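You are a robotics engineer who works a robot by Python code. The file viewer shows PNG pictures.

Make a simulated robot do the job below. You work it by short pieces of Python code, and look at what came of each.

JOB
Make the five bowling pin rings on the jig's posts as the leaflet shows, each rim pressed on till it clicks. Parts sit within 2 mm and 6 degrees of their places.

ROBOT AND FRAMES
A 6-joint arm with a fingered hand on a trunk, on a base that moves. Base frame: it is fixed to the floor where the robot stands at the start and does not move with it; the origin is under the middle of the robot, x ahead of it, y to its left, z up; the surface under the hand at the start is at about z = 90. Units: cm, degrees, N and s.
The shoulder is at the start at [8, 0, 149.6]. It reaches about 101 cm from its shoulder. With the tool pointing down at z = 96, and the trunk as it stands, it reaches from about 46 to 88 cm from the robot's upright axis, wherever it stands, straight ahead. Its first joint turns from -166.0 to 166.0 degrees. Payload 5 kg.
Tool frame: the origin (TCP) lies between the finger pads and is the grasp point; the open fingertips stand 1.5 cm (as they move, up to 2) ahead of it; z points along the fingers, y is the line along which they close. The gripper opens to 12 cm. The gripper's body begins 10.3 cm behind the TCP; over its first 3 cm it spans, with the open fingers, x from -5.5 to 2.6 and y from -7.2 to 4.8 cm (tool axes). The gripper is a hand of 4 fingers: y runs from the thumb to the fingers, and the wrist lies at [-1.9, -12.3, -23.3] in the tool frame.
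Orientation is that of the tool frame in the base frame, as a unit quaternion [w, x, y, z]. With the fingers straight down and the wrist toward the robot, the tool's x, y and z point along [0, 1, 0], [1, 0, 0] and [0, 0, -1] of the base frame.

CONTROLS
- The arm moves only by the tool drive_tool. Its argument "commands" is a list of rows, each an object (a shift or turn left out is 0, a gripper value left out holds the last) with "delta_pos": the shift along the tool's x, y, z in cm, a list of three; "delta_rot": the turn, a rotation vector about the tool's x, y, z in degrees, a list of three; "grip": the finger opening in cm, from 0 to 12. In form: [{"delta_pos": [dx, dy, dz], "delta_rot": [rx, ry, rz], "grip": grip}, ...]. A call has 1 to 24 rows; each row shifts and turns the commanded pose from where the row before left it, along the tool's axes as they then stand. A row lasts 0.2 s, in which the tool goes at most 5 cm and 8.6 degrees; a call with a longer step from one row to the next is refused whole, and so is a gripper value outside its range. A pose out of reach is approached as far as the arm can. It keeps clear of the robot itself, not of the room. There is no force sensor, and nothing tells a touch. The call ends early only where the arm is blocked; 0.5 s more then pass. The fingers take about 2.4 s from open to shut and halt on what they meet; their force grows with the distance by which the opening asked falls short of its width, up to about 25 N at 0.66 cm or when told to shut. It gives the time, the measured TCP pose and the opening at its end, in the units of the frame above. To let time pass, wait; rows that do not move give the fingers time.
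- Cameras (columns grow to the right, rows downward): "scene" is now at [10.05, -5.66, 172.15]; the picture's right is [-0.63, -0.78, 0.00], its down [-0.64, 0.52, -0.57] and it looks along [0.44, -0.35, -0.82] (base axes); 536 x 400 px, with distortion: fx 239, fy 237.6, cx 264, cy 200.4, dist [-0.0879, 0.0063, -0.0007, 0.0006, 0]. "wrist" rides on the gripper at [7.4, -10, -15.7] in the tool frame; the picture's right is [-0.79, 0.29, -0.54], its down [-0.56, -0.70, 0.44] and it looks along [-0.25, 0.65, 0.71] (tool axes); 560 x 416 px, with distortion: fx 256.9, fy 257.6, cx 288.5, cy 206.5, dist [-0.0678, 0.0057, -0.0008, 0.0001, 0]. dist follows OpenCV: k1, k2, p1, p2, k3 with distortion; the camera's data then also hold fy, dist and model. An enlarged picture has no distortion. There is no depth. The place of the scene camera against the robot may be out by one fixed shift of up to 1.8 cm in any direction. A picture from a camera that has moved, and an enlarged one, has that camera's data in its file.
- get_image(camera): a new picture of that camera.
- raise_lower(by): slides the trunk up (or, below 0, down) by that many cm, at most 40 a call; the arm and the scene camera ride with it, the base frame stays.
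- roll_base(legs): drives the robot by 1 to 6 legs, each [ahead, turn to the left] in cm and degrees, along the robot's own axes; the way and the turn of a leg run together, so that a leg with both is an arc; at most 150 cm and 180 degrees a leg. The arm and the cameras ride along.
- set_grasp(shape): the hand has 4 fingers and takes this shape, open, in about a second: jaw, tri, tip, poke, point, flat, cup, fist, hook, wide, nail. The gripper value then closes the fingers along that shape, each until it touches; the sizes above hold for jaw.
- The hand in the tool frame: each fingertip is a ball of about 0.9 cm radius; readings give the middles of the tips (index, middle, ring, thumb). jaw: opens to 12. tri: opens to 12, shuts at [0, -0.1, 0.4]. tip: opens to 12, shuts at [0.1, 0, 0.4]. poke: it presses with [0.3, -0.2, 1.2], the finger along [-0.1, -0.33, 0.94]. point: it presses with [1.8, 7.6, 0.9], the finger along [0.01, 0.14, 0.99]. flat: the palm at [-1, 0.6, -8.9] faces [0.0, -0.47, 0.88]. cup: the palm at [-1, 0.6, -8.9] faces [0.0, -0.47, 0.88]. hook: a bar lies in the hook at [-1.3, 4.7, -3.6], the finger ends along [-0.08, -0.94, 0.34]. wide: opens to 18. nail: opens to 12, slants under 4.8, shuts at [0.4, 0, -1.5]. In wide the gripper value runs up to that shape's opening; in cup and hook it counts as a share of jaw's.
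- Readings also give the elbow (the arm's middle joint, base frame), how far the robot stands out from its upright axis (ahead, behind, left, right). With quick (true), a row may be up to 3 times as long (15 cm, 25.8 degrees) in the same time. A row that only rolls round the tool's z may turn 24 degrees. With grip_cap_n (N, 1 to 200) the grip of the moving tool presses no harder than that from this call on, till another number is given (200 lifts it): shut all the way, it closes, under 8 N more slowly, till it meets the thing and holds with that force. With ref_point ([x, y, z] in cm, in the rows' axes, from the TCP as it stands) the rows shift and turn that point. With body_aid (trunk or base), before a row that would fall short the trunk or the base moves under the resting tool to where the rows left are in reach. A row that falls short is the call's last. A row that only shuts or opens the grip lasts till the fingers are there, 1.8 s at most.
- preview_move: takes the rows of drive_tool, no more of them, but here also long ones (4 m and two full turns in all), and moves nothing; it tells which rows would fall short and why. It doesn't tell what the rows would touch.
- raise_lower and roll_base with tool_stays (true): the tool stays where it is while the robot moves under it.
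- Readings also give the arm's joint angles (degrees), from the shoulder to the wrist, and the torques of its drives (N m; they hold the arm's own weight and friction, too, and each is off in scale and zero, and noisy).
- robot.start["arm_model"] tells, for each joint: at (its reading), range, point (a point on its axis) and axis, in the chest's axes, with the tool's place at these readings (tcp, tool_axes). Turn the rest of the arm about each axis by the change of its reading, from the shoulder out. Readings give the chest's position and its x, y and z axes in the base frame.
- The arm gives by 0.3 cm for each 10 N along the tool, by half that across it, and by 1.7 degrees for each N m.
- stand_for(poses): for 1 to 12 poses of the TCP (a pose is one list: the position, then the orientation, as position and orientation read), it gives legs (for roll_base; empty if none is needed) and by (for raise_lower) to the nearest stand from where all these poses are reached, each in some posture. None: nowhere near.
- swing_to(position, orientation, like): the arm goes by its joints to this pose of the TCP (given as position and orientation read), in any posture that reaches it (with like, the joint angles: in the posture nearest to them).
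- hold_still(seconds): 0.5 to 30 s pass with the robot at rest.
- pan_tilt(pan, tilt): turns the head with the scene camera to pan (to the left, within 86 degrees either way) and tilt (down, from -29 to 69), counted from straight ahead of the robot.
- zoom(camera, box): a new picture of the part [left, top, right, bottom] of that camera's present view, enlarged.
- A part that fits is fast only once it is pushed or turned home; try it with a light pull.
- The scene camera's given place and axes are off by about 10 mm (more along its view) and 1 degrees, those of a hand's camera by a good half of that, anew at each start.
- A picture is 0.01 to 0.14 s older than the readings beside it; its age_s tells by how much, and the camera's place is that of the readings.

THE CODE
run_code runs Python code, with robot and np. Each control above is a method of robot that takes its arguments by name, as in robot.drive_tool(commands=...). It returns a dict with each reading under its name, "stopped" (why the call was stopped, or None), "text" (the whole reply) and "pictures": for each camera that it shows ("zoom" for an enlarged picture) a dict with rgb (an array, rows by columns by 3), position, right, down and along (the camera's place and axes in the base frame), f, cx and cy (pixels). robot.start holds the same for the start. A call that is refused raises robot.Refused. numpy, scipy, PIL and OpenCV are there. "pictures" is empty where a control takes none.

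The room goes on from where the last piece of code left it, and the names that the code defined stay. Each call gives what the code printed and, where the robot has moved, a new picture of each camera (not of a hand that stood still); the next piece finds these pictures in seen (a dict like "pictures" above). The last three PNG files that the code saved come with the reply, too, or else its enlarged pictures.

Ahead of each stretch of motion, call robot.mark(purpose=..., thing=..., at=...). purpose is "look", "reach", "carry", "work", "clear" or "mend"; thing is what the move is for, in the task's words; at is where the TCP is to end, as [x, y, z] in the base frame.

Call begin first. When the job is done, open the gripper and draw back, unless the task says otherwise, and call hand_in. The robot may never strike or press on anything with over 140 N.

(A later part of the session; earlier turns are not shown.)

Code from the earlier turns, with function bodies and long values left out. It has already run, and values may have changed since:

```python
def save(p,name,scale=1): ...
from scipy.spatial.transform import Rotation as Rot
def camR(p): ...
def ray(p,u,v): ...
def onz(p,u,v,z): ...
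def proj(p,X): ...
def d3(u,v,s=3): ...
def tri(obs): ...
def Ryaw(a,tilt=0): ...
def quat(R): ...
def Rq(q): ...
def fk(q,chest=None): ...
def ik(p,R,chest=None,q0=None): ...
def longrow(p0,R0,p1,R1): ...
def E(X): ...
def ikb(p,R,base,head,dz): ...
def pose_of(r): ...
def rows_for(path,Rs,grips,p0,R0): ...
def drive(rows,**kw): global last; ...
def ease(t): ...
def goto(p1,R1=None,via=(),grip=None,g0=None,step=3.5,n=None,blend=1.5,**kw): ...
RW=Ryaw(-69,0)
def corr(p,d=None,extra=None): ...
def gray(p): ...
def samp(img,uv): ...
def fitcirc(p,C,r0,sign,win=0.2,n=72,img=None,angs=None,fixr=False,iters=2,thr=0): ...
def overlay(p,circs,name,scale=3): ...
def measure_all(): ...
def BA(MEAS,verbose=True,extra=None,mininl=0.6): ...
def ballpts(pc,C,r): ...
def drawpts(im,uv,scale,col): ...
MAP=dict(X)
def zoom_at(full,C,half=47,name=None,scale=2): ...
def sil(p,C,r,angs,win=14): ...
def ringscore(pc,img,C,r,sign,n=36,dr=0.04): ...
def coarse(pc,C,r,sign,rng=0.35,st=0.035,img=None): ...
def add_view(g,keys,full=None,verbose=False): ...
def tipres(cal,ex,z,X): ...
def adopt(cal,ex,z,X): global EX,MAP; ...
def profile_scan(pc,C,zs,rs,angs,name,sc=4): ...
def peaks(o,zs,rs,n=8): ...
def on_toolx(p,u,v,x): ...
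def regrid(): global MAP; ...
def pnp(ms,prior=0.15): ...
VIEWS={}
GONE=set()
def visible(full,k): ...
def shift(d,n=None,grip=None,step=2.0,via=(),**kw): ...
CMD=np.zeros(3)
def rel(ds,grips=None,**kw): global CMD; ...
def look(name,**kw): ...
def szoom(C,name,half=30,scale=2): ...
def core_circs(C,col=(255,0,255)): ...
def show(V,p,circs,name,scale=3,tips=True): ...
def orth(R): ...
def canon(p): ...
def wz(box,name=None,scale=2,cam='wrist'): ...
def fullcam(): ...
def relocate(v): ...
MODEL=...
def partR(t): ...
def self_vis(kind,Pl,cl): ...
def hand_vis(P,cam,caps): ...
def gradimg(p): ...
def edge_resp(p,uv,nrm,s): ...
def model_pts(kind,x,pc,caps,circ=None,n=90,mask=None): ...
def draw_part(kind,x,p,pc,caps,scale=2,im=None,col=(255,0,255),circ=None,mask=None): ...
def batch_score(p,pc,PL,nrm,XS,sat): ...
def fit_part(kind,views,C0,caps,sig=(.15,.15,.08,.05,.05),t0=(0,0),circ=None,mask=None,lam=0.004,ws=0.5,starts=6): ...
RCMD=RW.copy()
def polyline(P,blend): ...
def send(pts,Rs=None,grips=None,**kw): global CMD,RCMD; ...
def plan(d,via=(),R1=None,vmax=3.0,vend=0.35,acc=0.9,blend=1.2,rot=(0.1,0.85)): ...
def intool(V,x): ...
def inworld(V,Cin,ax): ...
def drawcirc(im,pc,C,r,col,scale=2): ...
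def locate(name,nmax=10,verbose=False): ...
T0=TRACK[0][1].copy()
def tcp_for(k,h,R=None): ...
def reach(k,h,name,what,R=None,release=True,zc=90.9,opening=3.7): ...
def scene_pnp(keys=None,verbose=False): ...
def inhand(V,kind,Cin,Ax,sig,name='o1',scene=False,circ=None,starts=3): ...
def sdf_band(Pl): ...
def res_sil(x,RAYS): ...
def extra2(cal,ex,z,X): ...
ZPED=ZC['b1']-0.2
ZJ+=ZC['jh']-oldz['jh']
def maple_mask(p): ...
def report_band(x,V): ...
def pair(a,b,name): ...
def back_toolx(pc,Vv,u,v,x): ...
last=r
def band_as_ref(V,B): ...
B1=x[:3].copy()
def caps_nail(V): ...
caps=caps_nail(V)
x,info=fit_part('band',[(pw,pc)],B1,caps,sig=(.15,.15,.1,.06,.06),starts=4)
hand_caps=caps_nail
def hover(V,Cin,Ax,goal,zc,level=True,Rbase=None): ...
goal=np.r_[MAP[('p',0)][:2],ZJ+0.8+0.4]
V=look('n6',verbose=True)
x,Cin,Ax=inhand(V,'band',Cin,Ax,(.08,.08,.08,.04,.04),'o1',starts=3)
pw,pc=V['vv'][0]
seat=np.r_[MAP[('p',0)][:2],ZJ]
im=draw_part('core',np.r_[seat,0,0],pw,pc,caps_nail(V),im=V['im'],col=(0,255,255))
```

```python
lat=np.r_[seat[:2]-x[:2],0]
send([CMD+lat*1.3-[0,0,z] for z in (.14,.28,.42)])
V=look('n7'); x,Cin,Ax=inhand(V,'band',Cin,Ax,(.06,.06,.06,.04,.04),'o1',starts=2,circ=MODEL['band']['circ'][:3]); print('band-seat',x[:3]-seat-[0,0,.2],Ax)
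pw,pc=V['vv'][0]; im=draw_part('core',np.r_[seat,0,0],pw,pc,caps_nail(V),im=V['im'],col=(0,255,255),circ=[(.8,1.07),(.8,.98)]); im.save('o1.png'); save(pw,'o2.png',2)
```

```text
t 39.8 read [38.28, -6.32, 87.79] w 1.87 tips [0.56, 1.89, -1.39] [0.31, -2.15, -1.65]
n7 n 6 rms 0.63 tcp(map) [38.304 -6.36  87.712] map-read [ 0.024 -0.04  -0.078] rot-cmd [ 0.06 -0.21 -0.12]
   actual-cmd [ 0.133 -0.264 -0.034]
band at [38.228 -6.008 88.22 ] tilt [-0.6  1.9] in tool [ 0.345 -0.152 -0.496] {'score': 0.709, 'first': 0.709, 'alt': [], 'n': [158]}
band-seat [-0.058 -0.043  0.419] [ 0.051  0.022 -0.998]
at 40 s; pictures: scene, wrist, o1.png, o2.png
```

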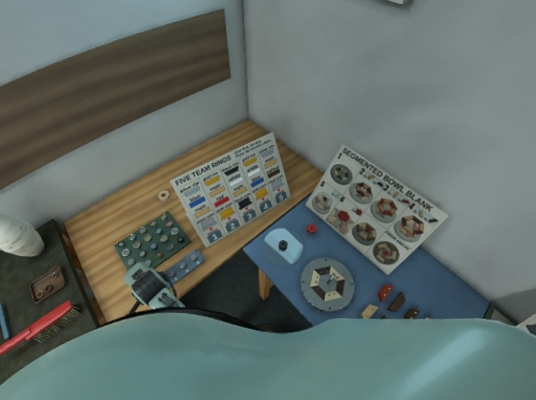

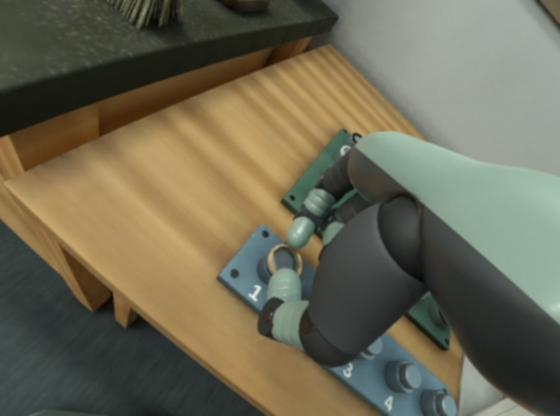

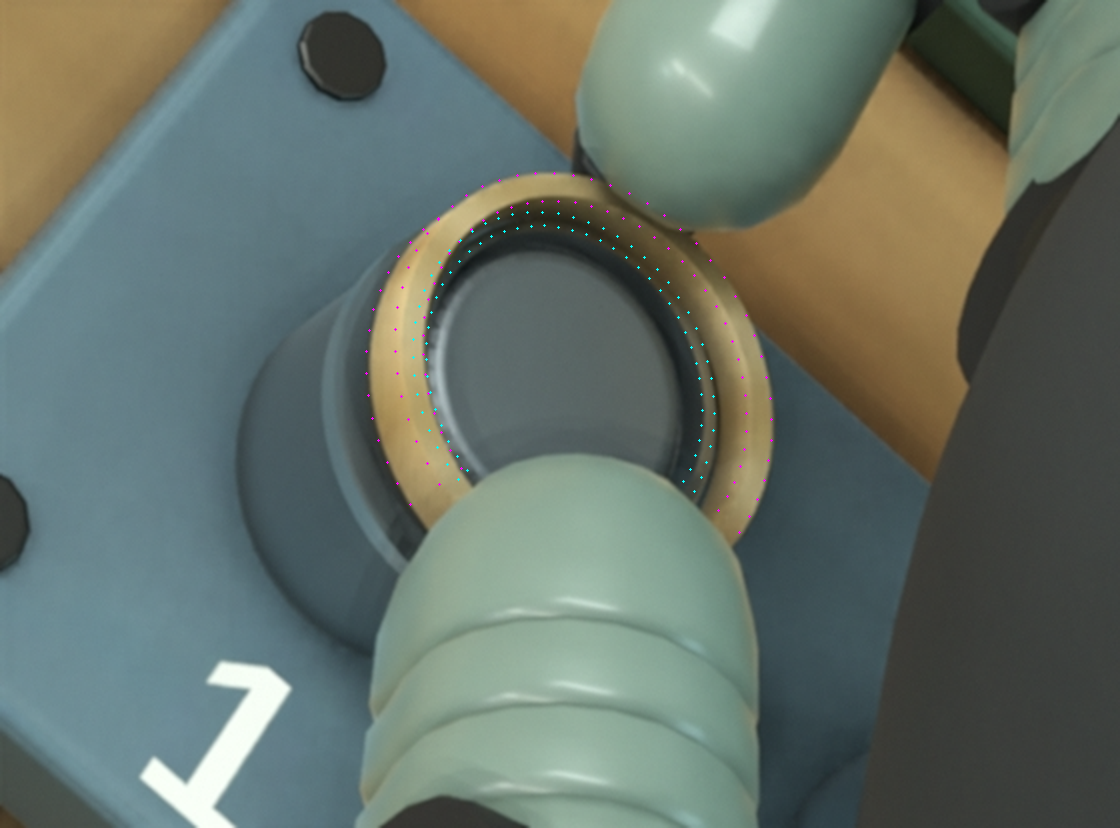

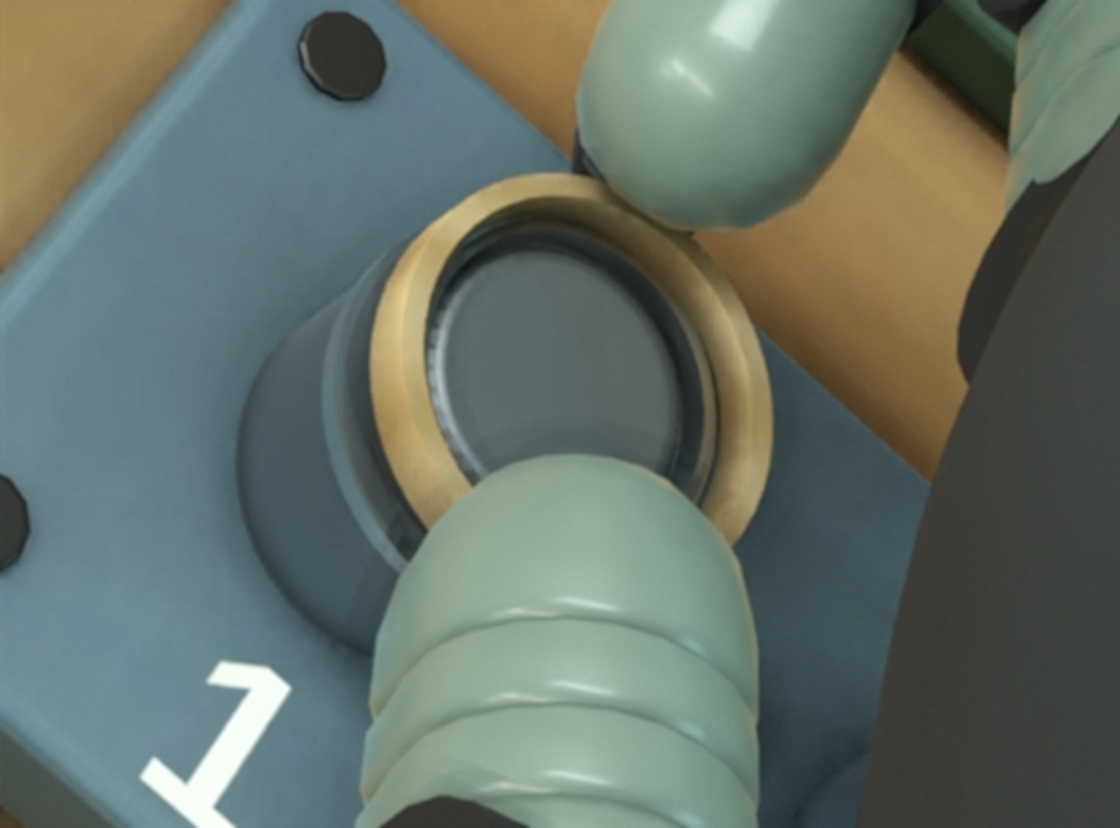

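```python
send([CMD+np.array([.045,.035,0])-[0,0,z] for z in (.18,.34)])
V=look('n8'); x0=inworld(V,Cin,Ax); print('pred',x0[:3]-seat-[0,0,.2]); p=zoom_at(V['full'],seat+[0,0,.5]); save(p,'o1.png',2)
robot.mark(purpose='clear',thing='let go of the maple band on post 1',at=[float(v) for v in V['tcp']])
send([CMD],grips=[3.6])
V=look('n9'); p=zoom_at(V['full'],seat+[0,0,.5]); pc=corr(p,extra=V['x']); caps=caps_nail(V)
x,info=fit_part('band',[(p,pc)],seat+[0,0,.2],caps,sig=(.05,.05,.1,.03,.03),starts=3,circ=MODEL['band']['circ'][:3]); print('band on post',x[:3]-seat,np.degrees(x[3:]),info)
draw_part('band',x,p,pc,caps,circ=MODEL['band']['circ'][:3]).save('o2.png')
```

```text
t 40.5 read [38.38, -6.3, 87.5] w 1.87 tips [0.56, 1.89, -1.39] [0.31, -2.15, -1.65]
n8 n 6 rms 0.67 tcp(map) [38.369 -6.328 87.404] map-read [-0.011 -0.028 -0.096] rot-cmd [ 0.08 -0.13 -0.11]
   actual-cmd [ 0.153 -0.267 -0.002]
pred [ 0.007 -0.011  0.111]
t 41.7 read [38.38, -6.31, 87.5] w 3.55 tips [0.3, 2.71, -1.44] [0.31, -2.86, -1.68]
n9 n 6 rms 0.65 tcp(map) [38.36  -6.335 87.389] map-read [-0.02  -0.025 -0.111] rot-cmd [ 0.06 -0.19 -0.13]
   actual-cmd [ 0.144 -0.274 -0.017]
band on post [-0.037 -0.     0.169] [-0.786 -0.004] {'score': 0.777, 'first': 0.776, 'alt': [], 'n': [190]}
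at 42 s; pictures: scene, wrist, o1.png, o2.png
```

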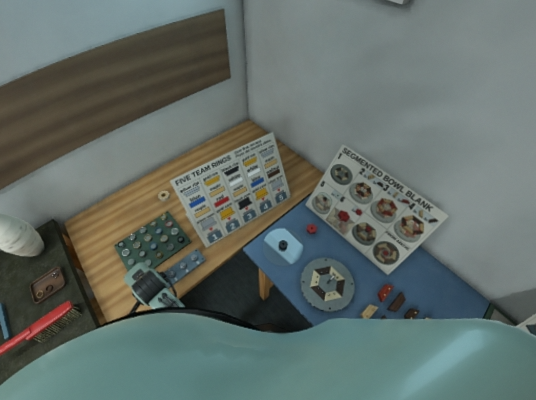

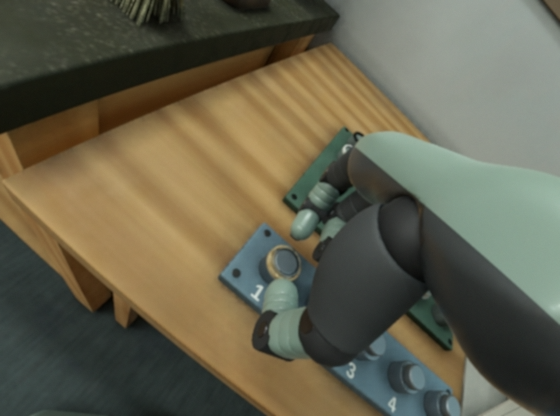

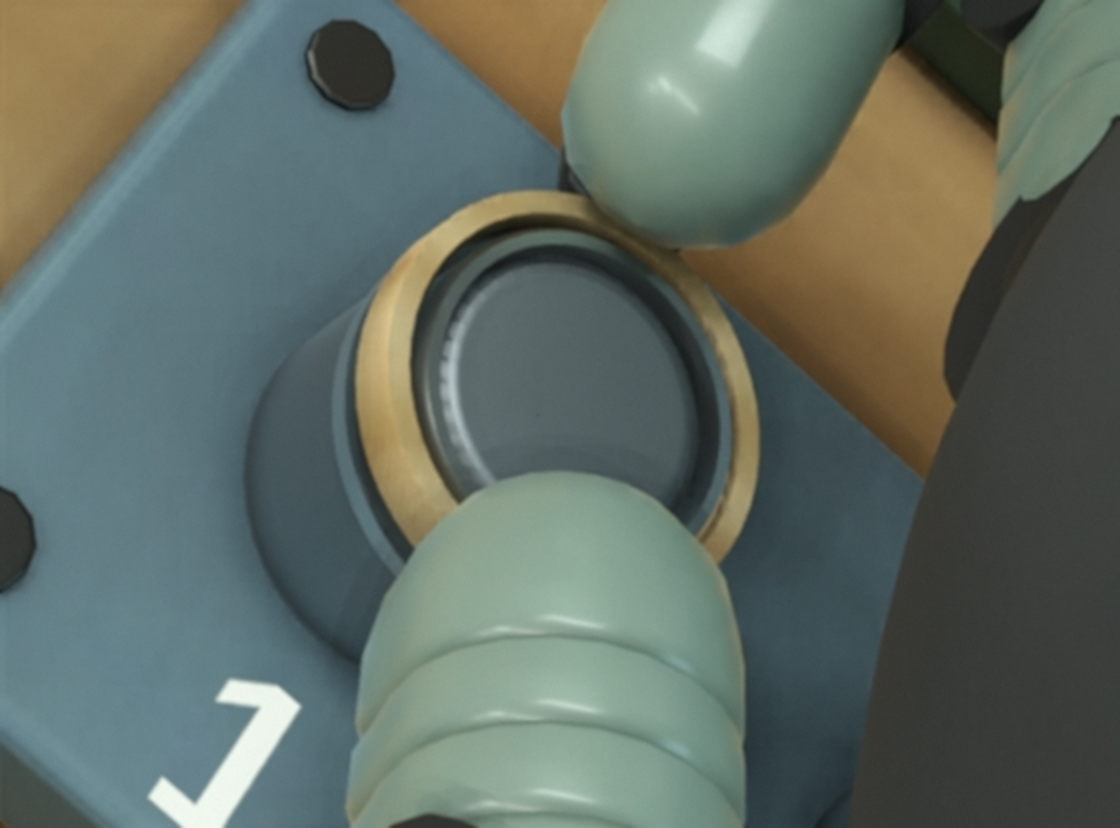

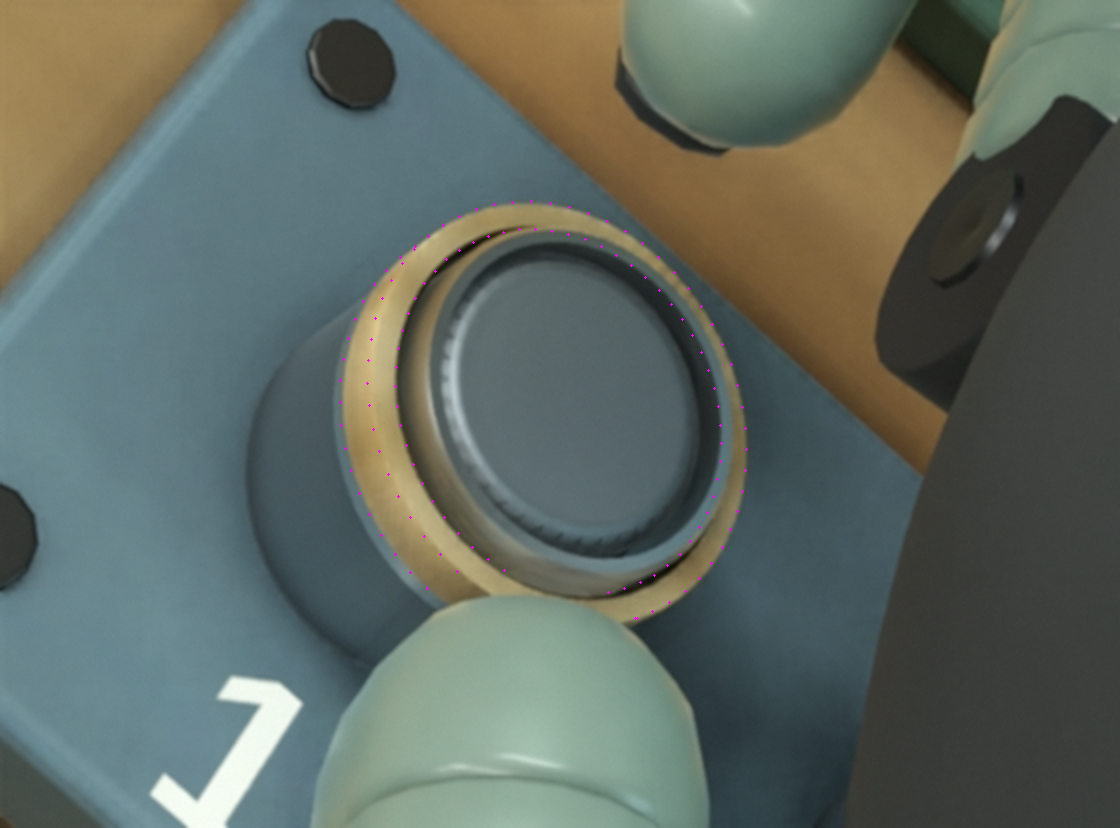

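```python
for q in ((617,88),(660,127),(690,152),(728,152)):
    print(q,[ (back_toolx(pc,V,*d3(*q,2),xx_)-V['tips'][0]).round(2).tolist() for xx_ in (.0,.3,.6,.9)])
GPN=np.array([0.37,-0.08,-0.52]); OFF=np.array([0.11,-0.22,-0.03])
def reach(k,name,what,R=None,release=None,zc=89.3,opening=3.6,dz=0.0,gp=None):
    """zc: height of the nails on the way"""
    R=RW if R is None else R; gp=GPN if gp is None else gp
    tgt=np.r_[MAP[k][:2],ZPED+dz]-R@gp; d=tgt-T0-OFF-CMD; up=max(zc-0.55-(CMD+T0+OFF)[2],0.0)
    if release:
        robot.mark(purpose='clear',thing='let go of the '+release,at=[float(v) for v in CMD+T0+OFF]); send([CMD],grips=[opening])
    robot.mark(purpose='reach',thing=what,at=[float(v) for v in tgt])
    ang=np.degrees(Rot.from_matrix(RCMD.T@R).magnitude()); vmax=3.0
    while True:
        pts,Rs=plan(d,via=[[0,0,up],[d[0],d[1],up]],R1=R,vend=0.35,vmax=vmax,rot=(0.1,0.85))
        if max(np.degrees(Rot.from_matrix(a.T@b).magnitude()) for a,b in zip([RCMD]+Rs[:-1],Rs))<8.4: break
        vmax*=0.93
    print(len(pts),'rows'); send(pts,Rs,[opening]*len(pts))
    V=look(name); V['tgt']=tgt; print('off',V['tcp']-tgt,'in tool',R.T@(V['tcp']-tgt)); return V
V=reach(('b1',2),'b1','blue band for post 1',zc=89.6)
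Cc=np.r_[MAP[('b1',2)][:2],ZPED]
pw=zoom_at(V['full'],Cc); pc=corr(pw,extra=V['x']); im=draw_part('band',np.r_[Cc,0,0],pw,pc,caps_nail(V))
for i,rr in ((0,.92),(3,1.0)): drawpts(im,ballpts(pc,V['tcp']+V['R']@V['tips'][i],rr),2,(255,80,0))
im.save('o1.png'); p=szoom(Cc+[0,0,2],'o2',half=26)
```

```text
(617, 88) [[-0.3, 0.77, 2.54], [0.0, 0.21, 1.81], [0.3, -0.34, 1.08], [0.6, -0.9, 0.35]]
(660, 127) [[-0.3, -0.06, 1.55], [0.0, -0.58, 0.86], [0.3, -1.1, 0.18], [0.6, -1.62, -0.51]]
(690, 152) [[-0.3, -0.55, 0.94], [-0.0, -1.05, 0.28], [0.3, -1.55, -0.38], [0.6, -2.05, -1.04]]
(728, 152) [[-0.3, -0.81, 0.37], [-0.0, -1.3, -0.26], [0.3, -1.78, -0.9], [0.6, -2.27, -1.53]]
12 rows
t 44.6 read [47.22, -20.75, 86.58] w 3.56 tips [0.3, 2.71, -1.44] [0.31, -2.86, -1.68]
b1 n 9 rms 0.33 tcp(map) [ 47.121 -20.742  86.575] map-read [-0.099  0.008 -0.005] rot-cmd [ 0.32 -0.08 -0.17]
   actual-cmd [ 0.127 -0.284 -0.14 ]
off [ 0.017 -0.064 -0.11 ] in tool [-0.007  0.066  0.11 ]
at 45 s; pictures: scene, wrist, o1.png, o2.png
```

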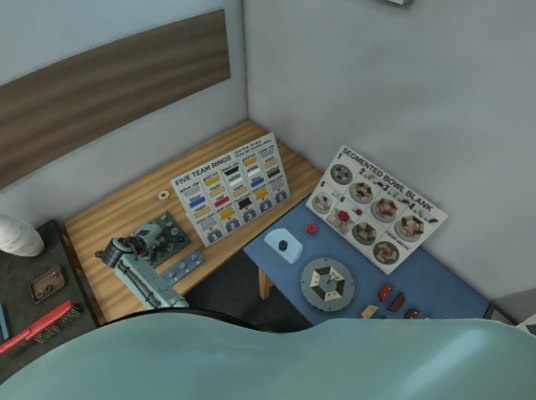

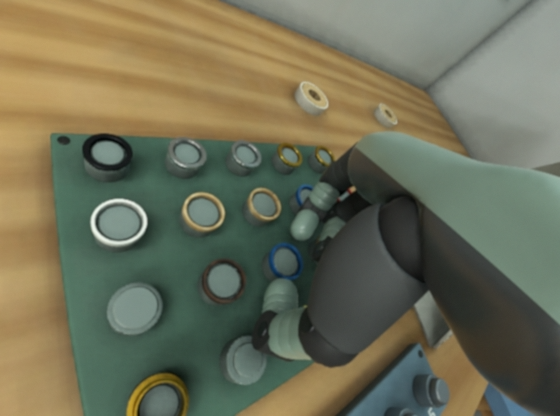

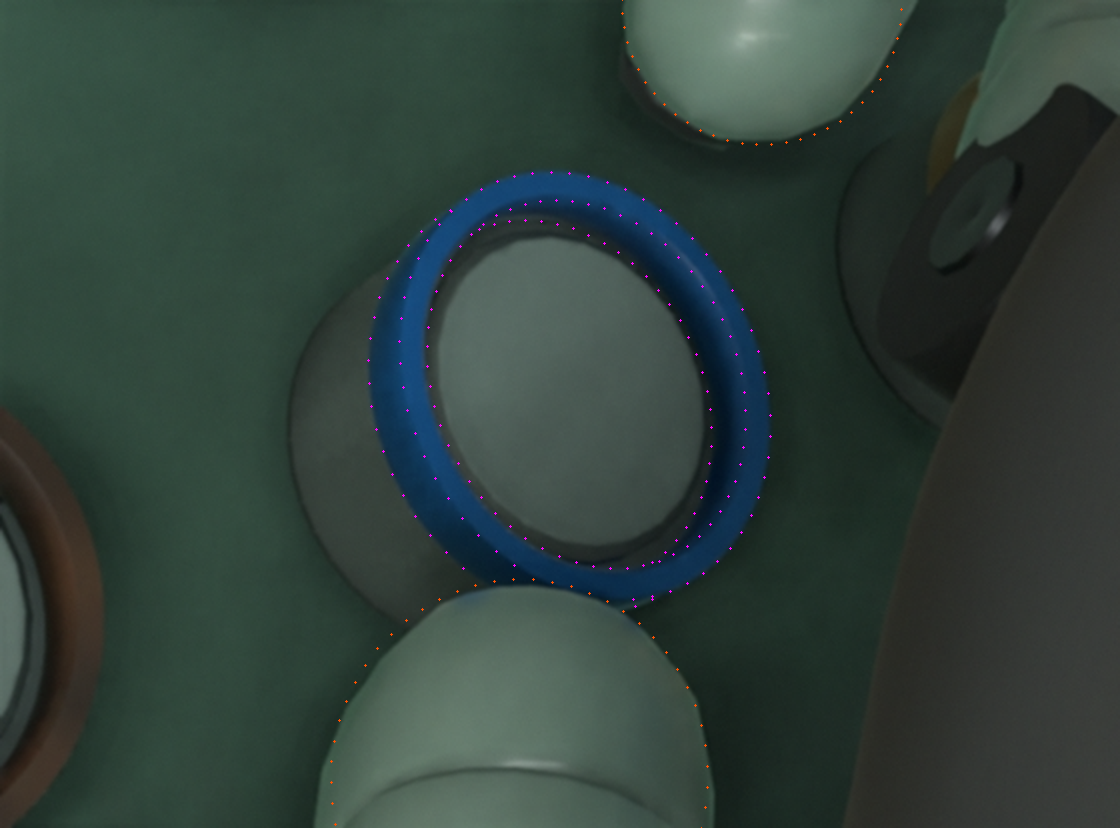

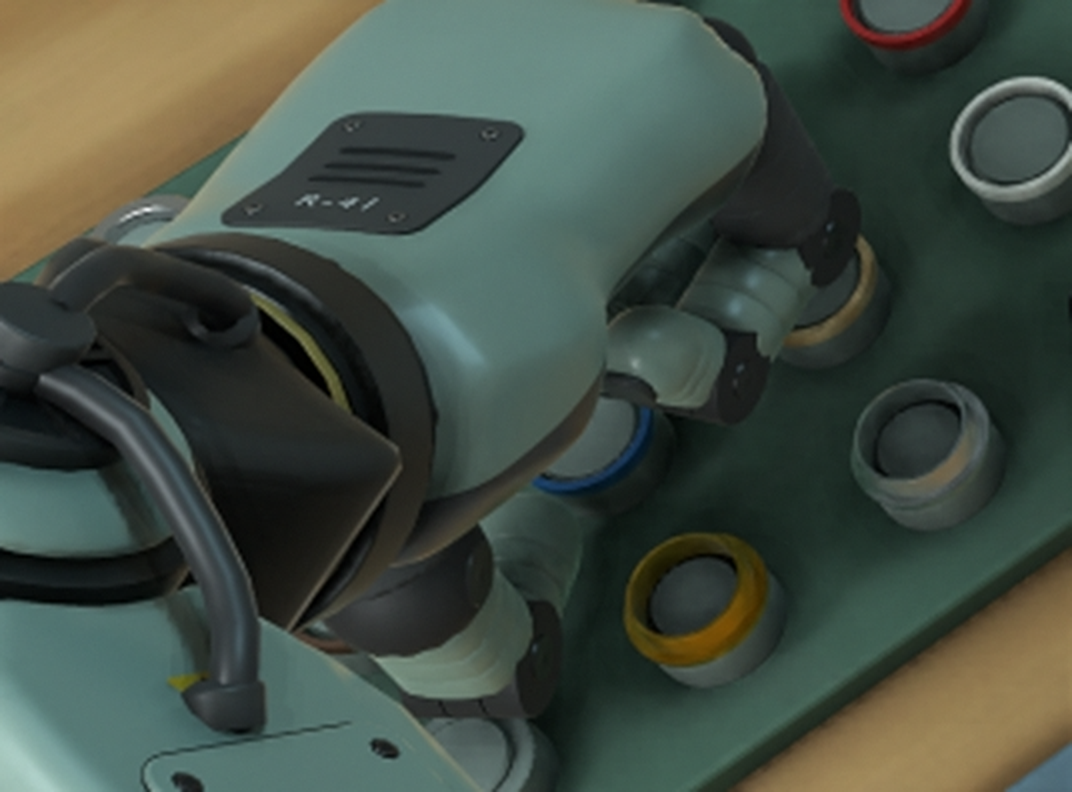

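```python
GPN=np.array([0.37,-0.08,-0.48])
tgt=np.r_[MAP[('b1',2)][:2],ZPED]-RW@GPN; d=tgt-V['tcp']; d[2]+=0.08; print(d)
send([CMD+d,CMD+d,CMD+d,CMD+d],grips=[None,None,0,None],grip_cap_n=5)
V=look('b1g'); Cin,Ax=intool(V,np.r_[Cc,0,0]); print('nominal in tool',Cin)
x,Cin,Ax=inhand(V,'band',Cin,Ax,(.12,.12,.05,.04,.04),'o1',circ=MODEL['band']['circ'][:3]); print('moved on peg',x[:3]-Cc)
```

```text
[-0.017  0.064  0.23 ]
t 46.7 read [47.07, -20.62, 86.82] w 1.75 tips [0.45, 1.69, -1.42] [0.24, -2.12, -1.58]
b1g n 9 rms 0.36 tcp(map) [ 47.062 -20.662  86.783] map-read [-0.008 -0.042 -0.037] rot-cmd [ 0.34 -0.11 -0.14]
   actual-cmd [ 0.085 -0.268 -0.161]
nominal in tool [ 0.405 -0.053 -0.42 ]
band at [ 47.388 -20.355  87.169] tilt [0.2 0.1] in tool [ 0.416 -0.173 -0.383] {'score': 0.715, 'first': 0.708, 'alt': [], 'n': [152]}
moved on peg [-0.032  0.116 -0.036]
at 47 s; pictures: scene, wrist, o1.png
```

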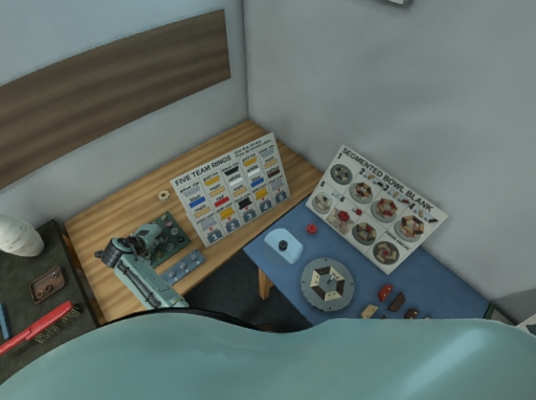

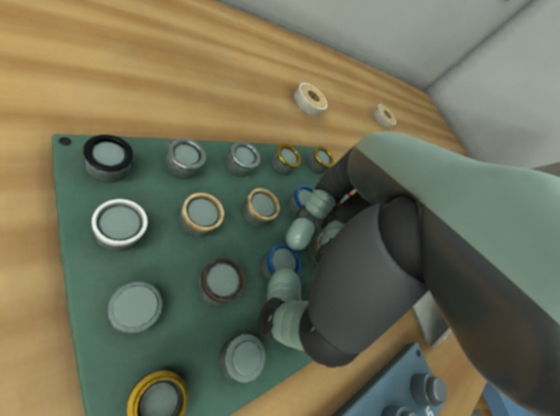

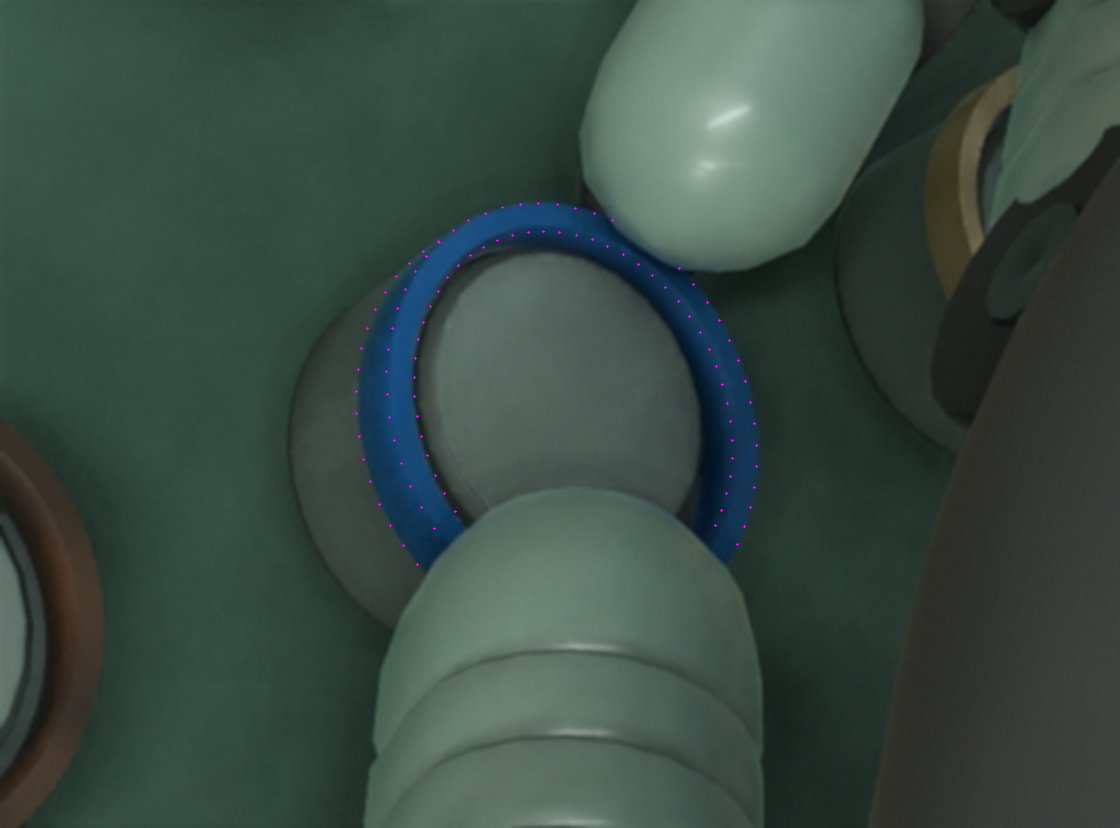

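```python
robot.mark(purpose='carry',thing='blue band to post 1',at=[38.0,-6.2,87.8])
send([CMD+[0,0,.3],CMD+[0,0,.8]]); GONE.add(('b1',2))
V=look('b1l'); x,Cin,Ax=inhand(V,'band',Cin,Ax,(.12,.12,.15,.07,.07),'o1',starts=4); print(x[:3]-Cc,Ax)
```

```text
t 47.5 read [47.04, -20.63, 87.53] w 1.74 tips [0.45, 1.69, -1.42] [0.24, -2.12, -1.58]
b1l n 9 rms 1.01 tcp(map) [ 47.05  -20.639  87.578] map-read [ 0.01  -0.009  0.048] rot-cmd [ 0.32 -0.12 -0.1 ]
   actual-cmd [ 0.073 -0.245 -0.167]
band at [ 47.357 -20.394  87.913] tilt [-1.8  2.6] in tool [ 0.376 -0.12  -0.333] {'score': 0.675, 'first': 0.675, 'alt': [], 'n': [190]}
[-0.063  0.076  0.708] [ 0.057 -0.018 -0.998]
at 47 s; pictures: scene, wrist, o1.png
```

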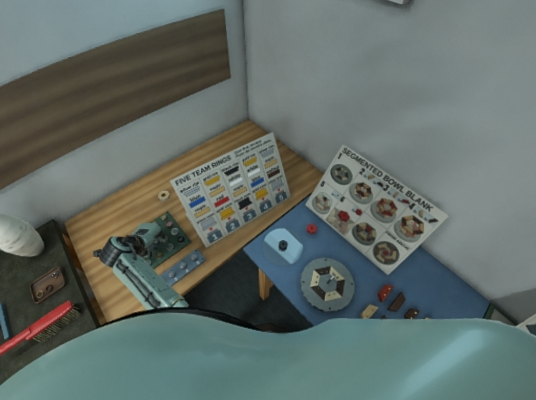

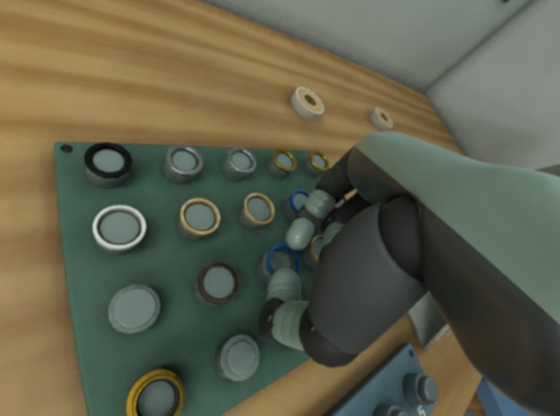

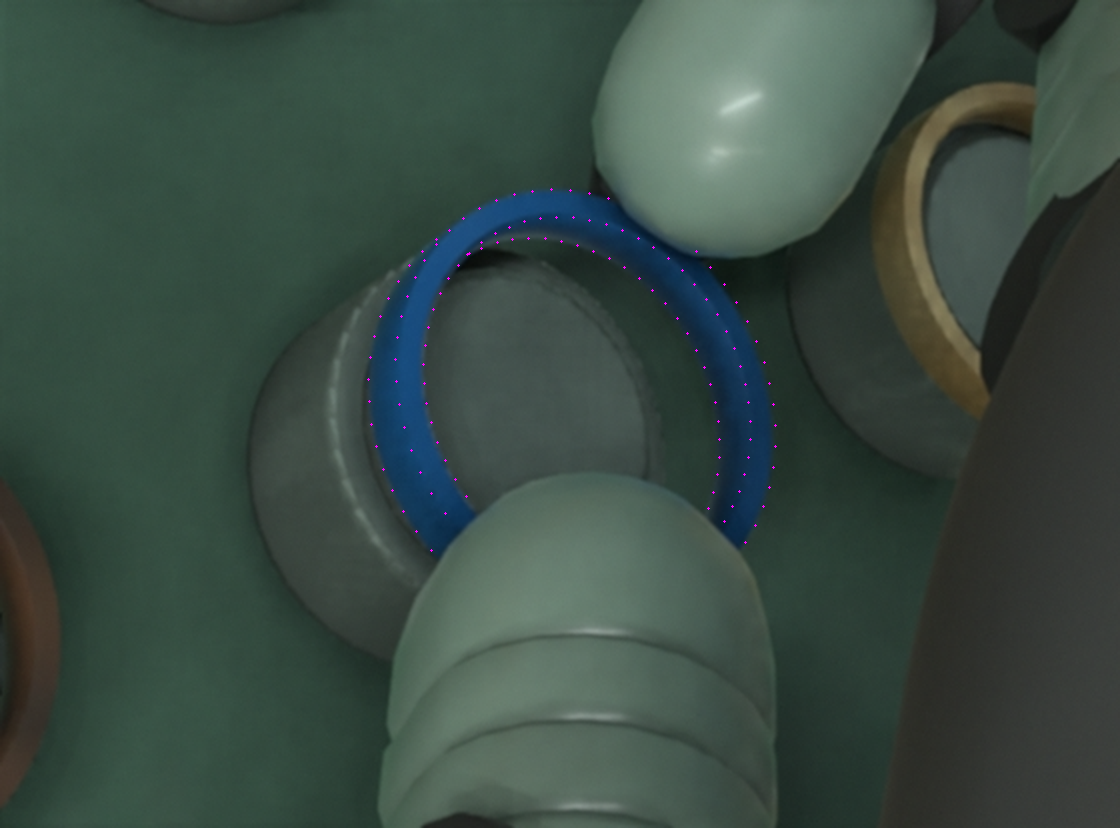

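```python
Vg=VIEWS['b1g']; C3=MODEL['band']['circ'][:3]
xg,info=fit_part('band',Vg['vv'],Cc+[-.03,.1,0],caps_nail(Vg),sig=(.1,.1,.004,.004,.004),starts=2,circ=C3); Cin,Ax=intool(Vg,xg); print(xg[:3]-Cc,Cin,Ax,info)
x0=inworld(V,Cin,Ax); pw,pc=V['vv'][0]
xl,info=fit_part('band',V['vv'],x0[:3],caps_nail(V),sig=(.1,.1,.004,.03,.03),t0=x0[3:],starts=2,circ=C3); print('lifted',xl[:3]-x0[:3],np.degrees(xl[3:]),info)
v=pc['position']-x0[:3]; a0=np.degrees(np.arctan2(-v[1],-v[0]))
zs=x0[2]+np.arange(-.1,.5,0.01);rs=np.arange(1.0,1.45,0.01)
for nm,an in (('far',a0+np.linspace(-70,70,50)),):
    o=profile_scan(pc,xl[:3],zs,rs,an,''); print(nm,[(round(a-x0[2],2),b,c) for a,b,c in peaks(o,zs,rs,6)], 'at h=0:',rs[o[10].argmax()],o[10].round(0))
goal=np.r_[MAP[('p',0)][:2],ZJ+0.8+0.3]
def hover(V,Cin,Ax,goal,zc,level=True,R1=None):
    x=inworld(V,Cin,Ax); dR=Rot.from_rotvec(-np.r_[x[3:],0]).as_matrix() if level else np.eye(3)
    if R1 is not None: dR=R1@RCMD.T
    tcp1=goal-dR@V['R']@Cin; d=tcp1-T0-OFFJ-CMD; up=max(zc-x[2],0)
    via=([[0,0,up]] if up>0.05 else [])+[[d[0],d[1],up]]; vmax=3.0
    while True:
        pts,Rs=plan(d,via=via,R1=dR@RCMD,vend=0.25,vmax=vmax,blend=0.9)
        if max(np.degrees(Rot.from_matrix(a.T@b).magnitude()) for a,b in zip([RCMD]+Rs[:-1],Rs))<8.4: break
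        vmax*=0.93
    print(len(pts),'rows',d); return send(pts,Rs)
OFFJ=np.array([0.10,-0.17,-0.02])
hover(V,Cin,Ax,goal,89.9,level=False)
V=look('b1h')
x,Ci,Axx=inhand(V,'band',Cin,Ax,(.08,.08,.02,.03,.03),'o1',starts=2,circ=C3); print('band-goal',x[:3]-goal,'in-hand change',Ci-Cin)
pw,pc=V['vv'][0]; im=draw_part('core',np.r_[seat,0,0],pw,pc,caps_nail(V),im=V['im'],col=(0,255,255),circ=[(.8,1.07),(.8,.98)]); im.save('o1.png')
```

```text
[-0.028  0.142 -0.   ] [ 0.429 -0.195 -0.419] [ 0.003 -0.004 -1.   ] {'score': 0.715, 'first': 0.714, 'alt': [], 'n': [151]}
lifted [-0.002  0.01  -0.   ] [-0.206  1.057] {'score': 0.673, 'first': 0.673, 'alt': [], 'n': [152]}
far [(np.float64(0.43), 1.31, 9.3), (np.float64(0.14), 1.09, 6.1), (np.float64(0.44), 1.16, 6.1), (np.float64(0.01), 1.2, 6.0), (np.float64(0.12), 1.27, 5.7), (np.float64(0.37), 1.04, 5.6)] at h=0: 1.2100000000000002 [3. 3. 3. 3. 3. 3. 3. 3. 3. 3. 3. 3. 4. 4. 4. 5. 5. 5. 6. 6. 6. 6. 6. 6. 5. 5. 5. 5. 5. 5. 5. 5. 5. 5. 5. 5. 5. 5. 5. 5. 5. 5. 5. 5. 5.]
11 rows [-9.122 14.265  0.556]
t 49.9 read [38.13, -6.2, 88.19] w 1.74 tips [0.45, 1.69, -1.42] [0.24, -2.12, -1.58]
b1h n 5 rms 0.38 tcp(map) [38.013 -6.304 88.185] map-read [-0.117 -0.104 -0.005] rot-cmd [ 0.23 -0.01 -0.11]
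   actual-cmd [ 0.158 -0.175 -0.115]
band at [38.333 -5.957 88.6  ] tilt [-0.4  2. ] in tool [ 0.423 -0.211 -0.414] {'score': 0.678, 'first': 0.679, 'alt': [], 'n': [151]}
band-goal [ 0.048  0.008 -0.101] in-hand change [-0.006 -0.016  0.005]
at 50 s; pictures: scene, wrist, o1.png
```

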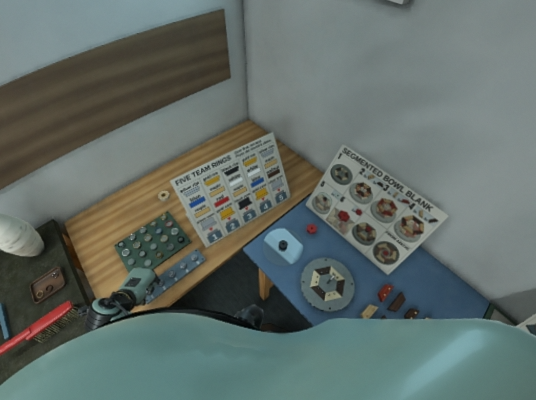

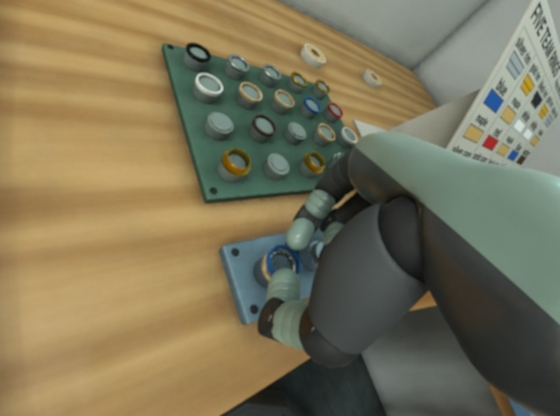

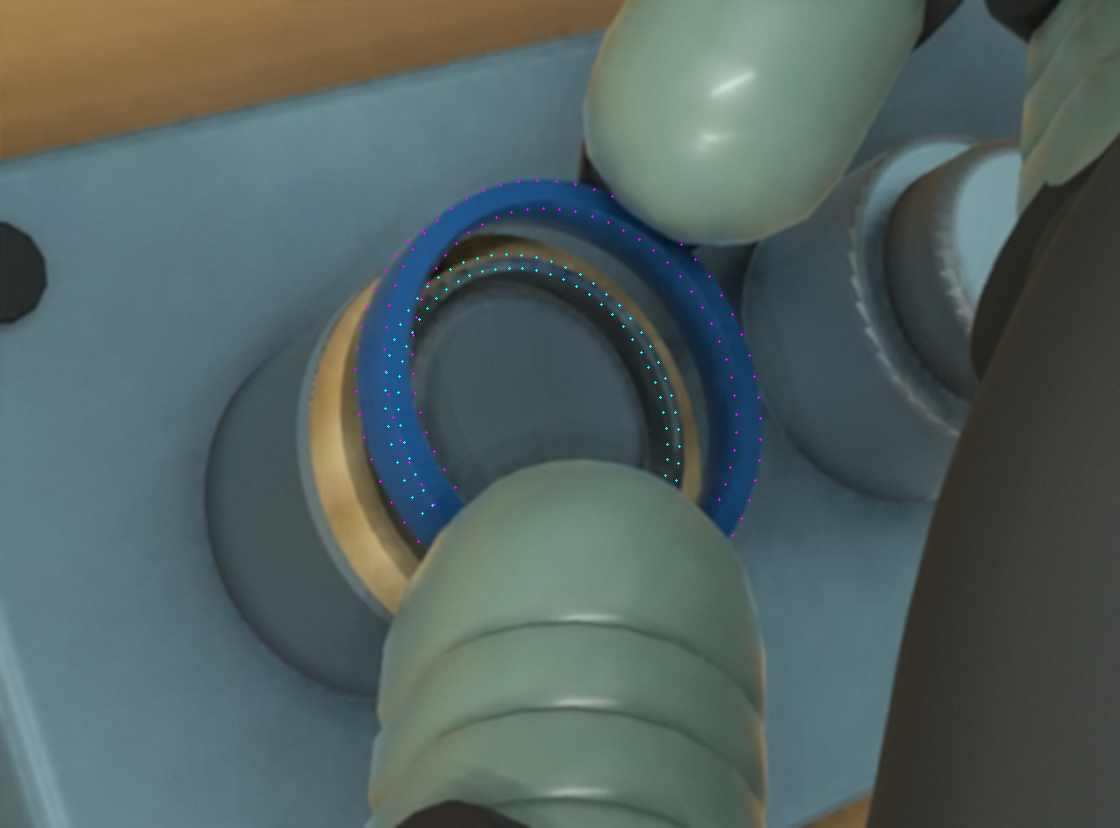

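```python
MODEL['band']['circ']=[(.39,1.325),(.39,1.14),(0.01,1.325),(0.01,1.205)]
DRIFT=np.array([-0.025,-0.035,0])
def lower(V,x,seatc,lag=0.04,name='low',fr=None):
    lat=np.r_[seatc[:2]-x[:2],0]-DRIFT; dz=x[2]-seatc[2]+lag; print('lateral',lat,'down',dz)
    assert np.linalg.norm(lat)<0.2
    n=int(max(3,np.ceil(dz/0.2))); fr=[(i+1)/n for i in range(n)] if fr is None else fr
    send([CMD+lat-[0,0,dz*f] for f in fr]); return look(name)
V=lower(V,x,seat+[0,0,.6],0.02,'b1d')
x,Ci,Axx=inhand(V,'band',Cin,Ax,(.08,.08,.03,.03,.03),'o1',starts=2,circ=C3); print('band-seat',x[:3]-seat-[0,0,.6],'in-hand change',Ci-Cin)
```

```text
lateral [-0.023  0.027  0.   ] down 0.4188590346328067
t 50.7 read [37.94, -6.29, 87.82] w 1.74 tips [0.45, 1.69, -1.42] [0.24, -2.12, -1.58]
b1d n 7 rms 1.00 tcp(map) [37.926 -6.344 87.846] map-read [-0.014 -0.054  0.026] rot-cmd [ 0.25 -0.01 -0.13]
   actual-cmd [ 0.093 -0.242 -0.035]
band at [38.254 -5.996 88.255] tilt [0.2 1.4] in tool [ 0.432 -0.209 -0.407] {'score': 0.695, 'first': 0.695, 'alt': [], 'n': [152]}
band-seat [-0.031 -0.031  0.053] in-hand change [ 0.002 -0.014  0.011]
at 51 s; pictures: scene, wrist, o1.png
```

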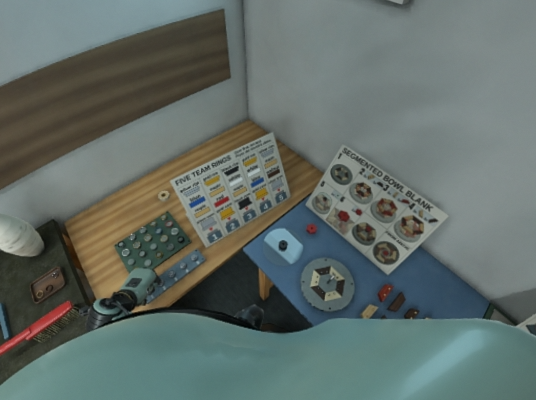

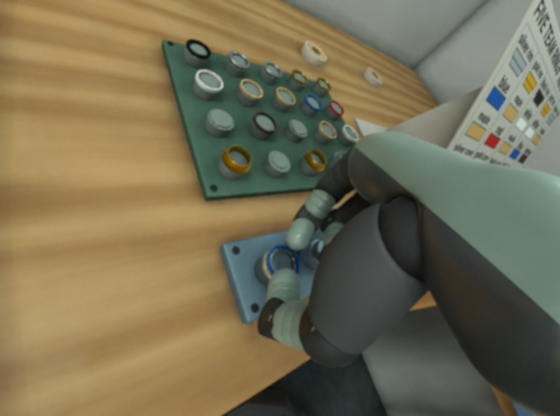

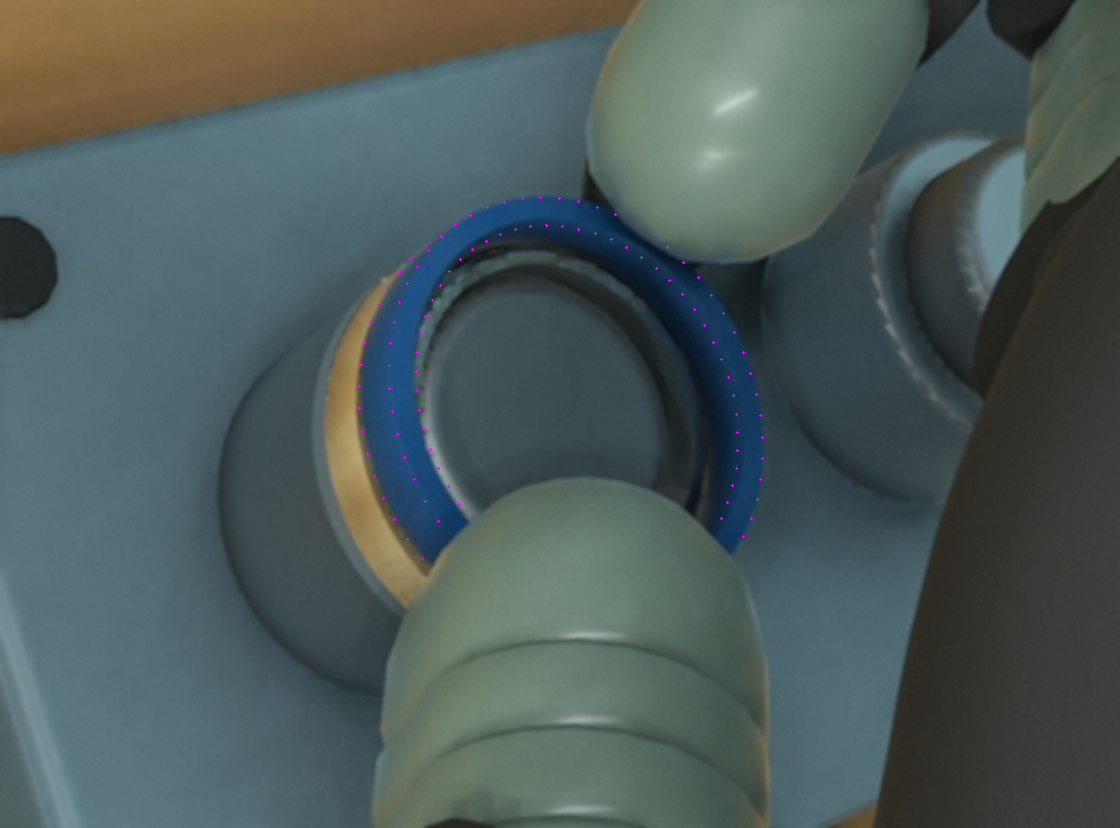

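```python
def release(what,kind,seatc,name='o1',opening=3.6):
    robot.mark(purpose='clear',thing='let go of the '+what,at=[float(v) for v in CMD+T0+OFF]); send([CMD],grips=[opening])
    V=look('rel'); p=zoom_at(V['full'],seatc+[0,0,.2]); pc=corr(p,extra=V['x']); caps=caps_nail(V)
    cc={'band':C3,'core':[(.8,1.07),(.8,.98),(.21,1.32),(0.02,1.32)],'rim':MODEL['rim']['circ'][:3]}[kind]
    x,info=fit_part(kind,[(p,pc)],seatc,caps,sig=(.05,.05,.08,.03,.03),starts=3,circ=cc); print(what,'off seat',x[:3]-seatc,np.degrees(x[3:]).round(1),info)
    draw_part(kind,x,p,pc,caps,circ=cc).save(name+'.png'); V['pw']=p; V['xp']=x; return V,x
V,x=release('blue band on post 1','band',seat+[0,0,.6])
assert abs(x[2]-ZJ-.6)<0.12 and np.degrees(np.linalg.norm(x[3:]))<3
GPN=np.array([0.41,-0.16,-0.45]); GPR=np.array([0.41,-0.16,-0.33]); OFF=np.array([0.11,-0.27,-0.13])
V=reach(('r',1),'r1','silver rim for post 1',zc=89.6,gp=GPR)
Cc=np.r_[MAP[('r',1)][:2],ZPED]
pw=zoom_at(V['full'],Cc); pc=corr(pw,extra=V['x']); R3=MODEL['rim']['circ'][:3]
x,info=fit_part('rim',[(pw,pc)],Cc,caps_nail(V),sig=(.05,.05,.05,.02,.02),starts=2,circ=R3); print(x[:3]-Cc,np.degrees(x[3:]),info)
draw_part('rim',x,pw,pc,caps_nail(V),circ=R3).save('o2.png'); p=szoom(seat,'o3',half=22)
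```

```text
t 52.2 read [37.95, -6.29, 87.82] w 3.61 tips [0.24, 2.73, -1.53] [0.23, -2.87, -1.59]
rel n 7 rms 0.92 tcp(map) [37.944 -6.339 87.856] map-read [-0.006 -0.049  0.036] rot-cmd [ 0.25 -0.03 -0.11]
   actual-cmd [ 0.111 -0.237 -0.025]
blue band on post 1 off seat [ 0.001 -0.053 -0.016] [0.3 0.1] {'score': 0.72, 'first': 0.72, 'alt': [], 'n': [203]}
13 rows
t 55.3 read [57.41, -20.02, 86.72] w 3.61 tips [0.24, 2.73, -1.53] [0.23, -2.87, -1.59]
r1 n 4 rms 0.14 tcp(map) [ 57.426 -20.109  86.796] map-read [ 0.016 -0.089  0.076] rot-cmd [ 0.28 -0.06 -0.16]
   actual-cmd [ 0.077 -0.292 -0.209]
off [-0.033 -0.022 -0.079] in tool [-0.039  0.008  0.079]
[0.001 0.001 0.014] [-0.159  0.327] {'score': 0.79, 'first': 0.79, 'alt': [], 'n': [207]}
at 55 s; pictures: scene, wrist, o1.png, o2.png, o3.png
```

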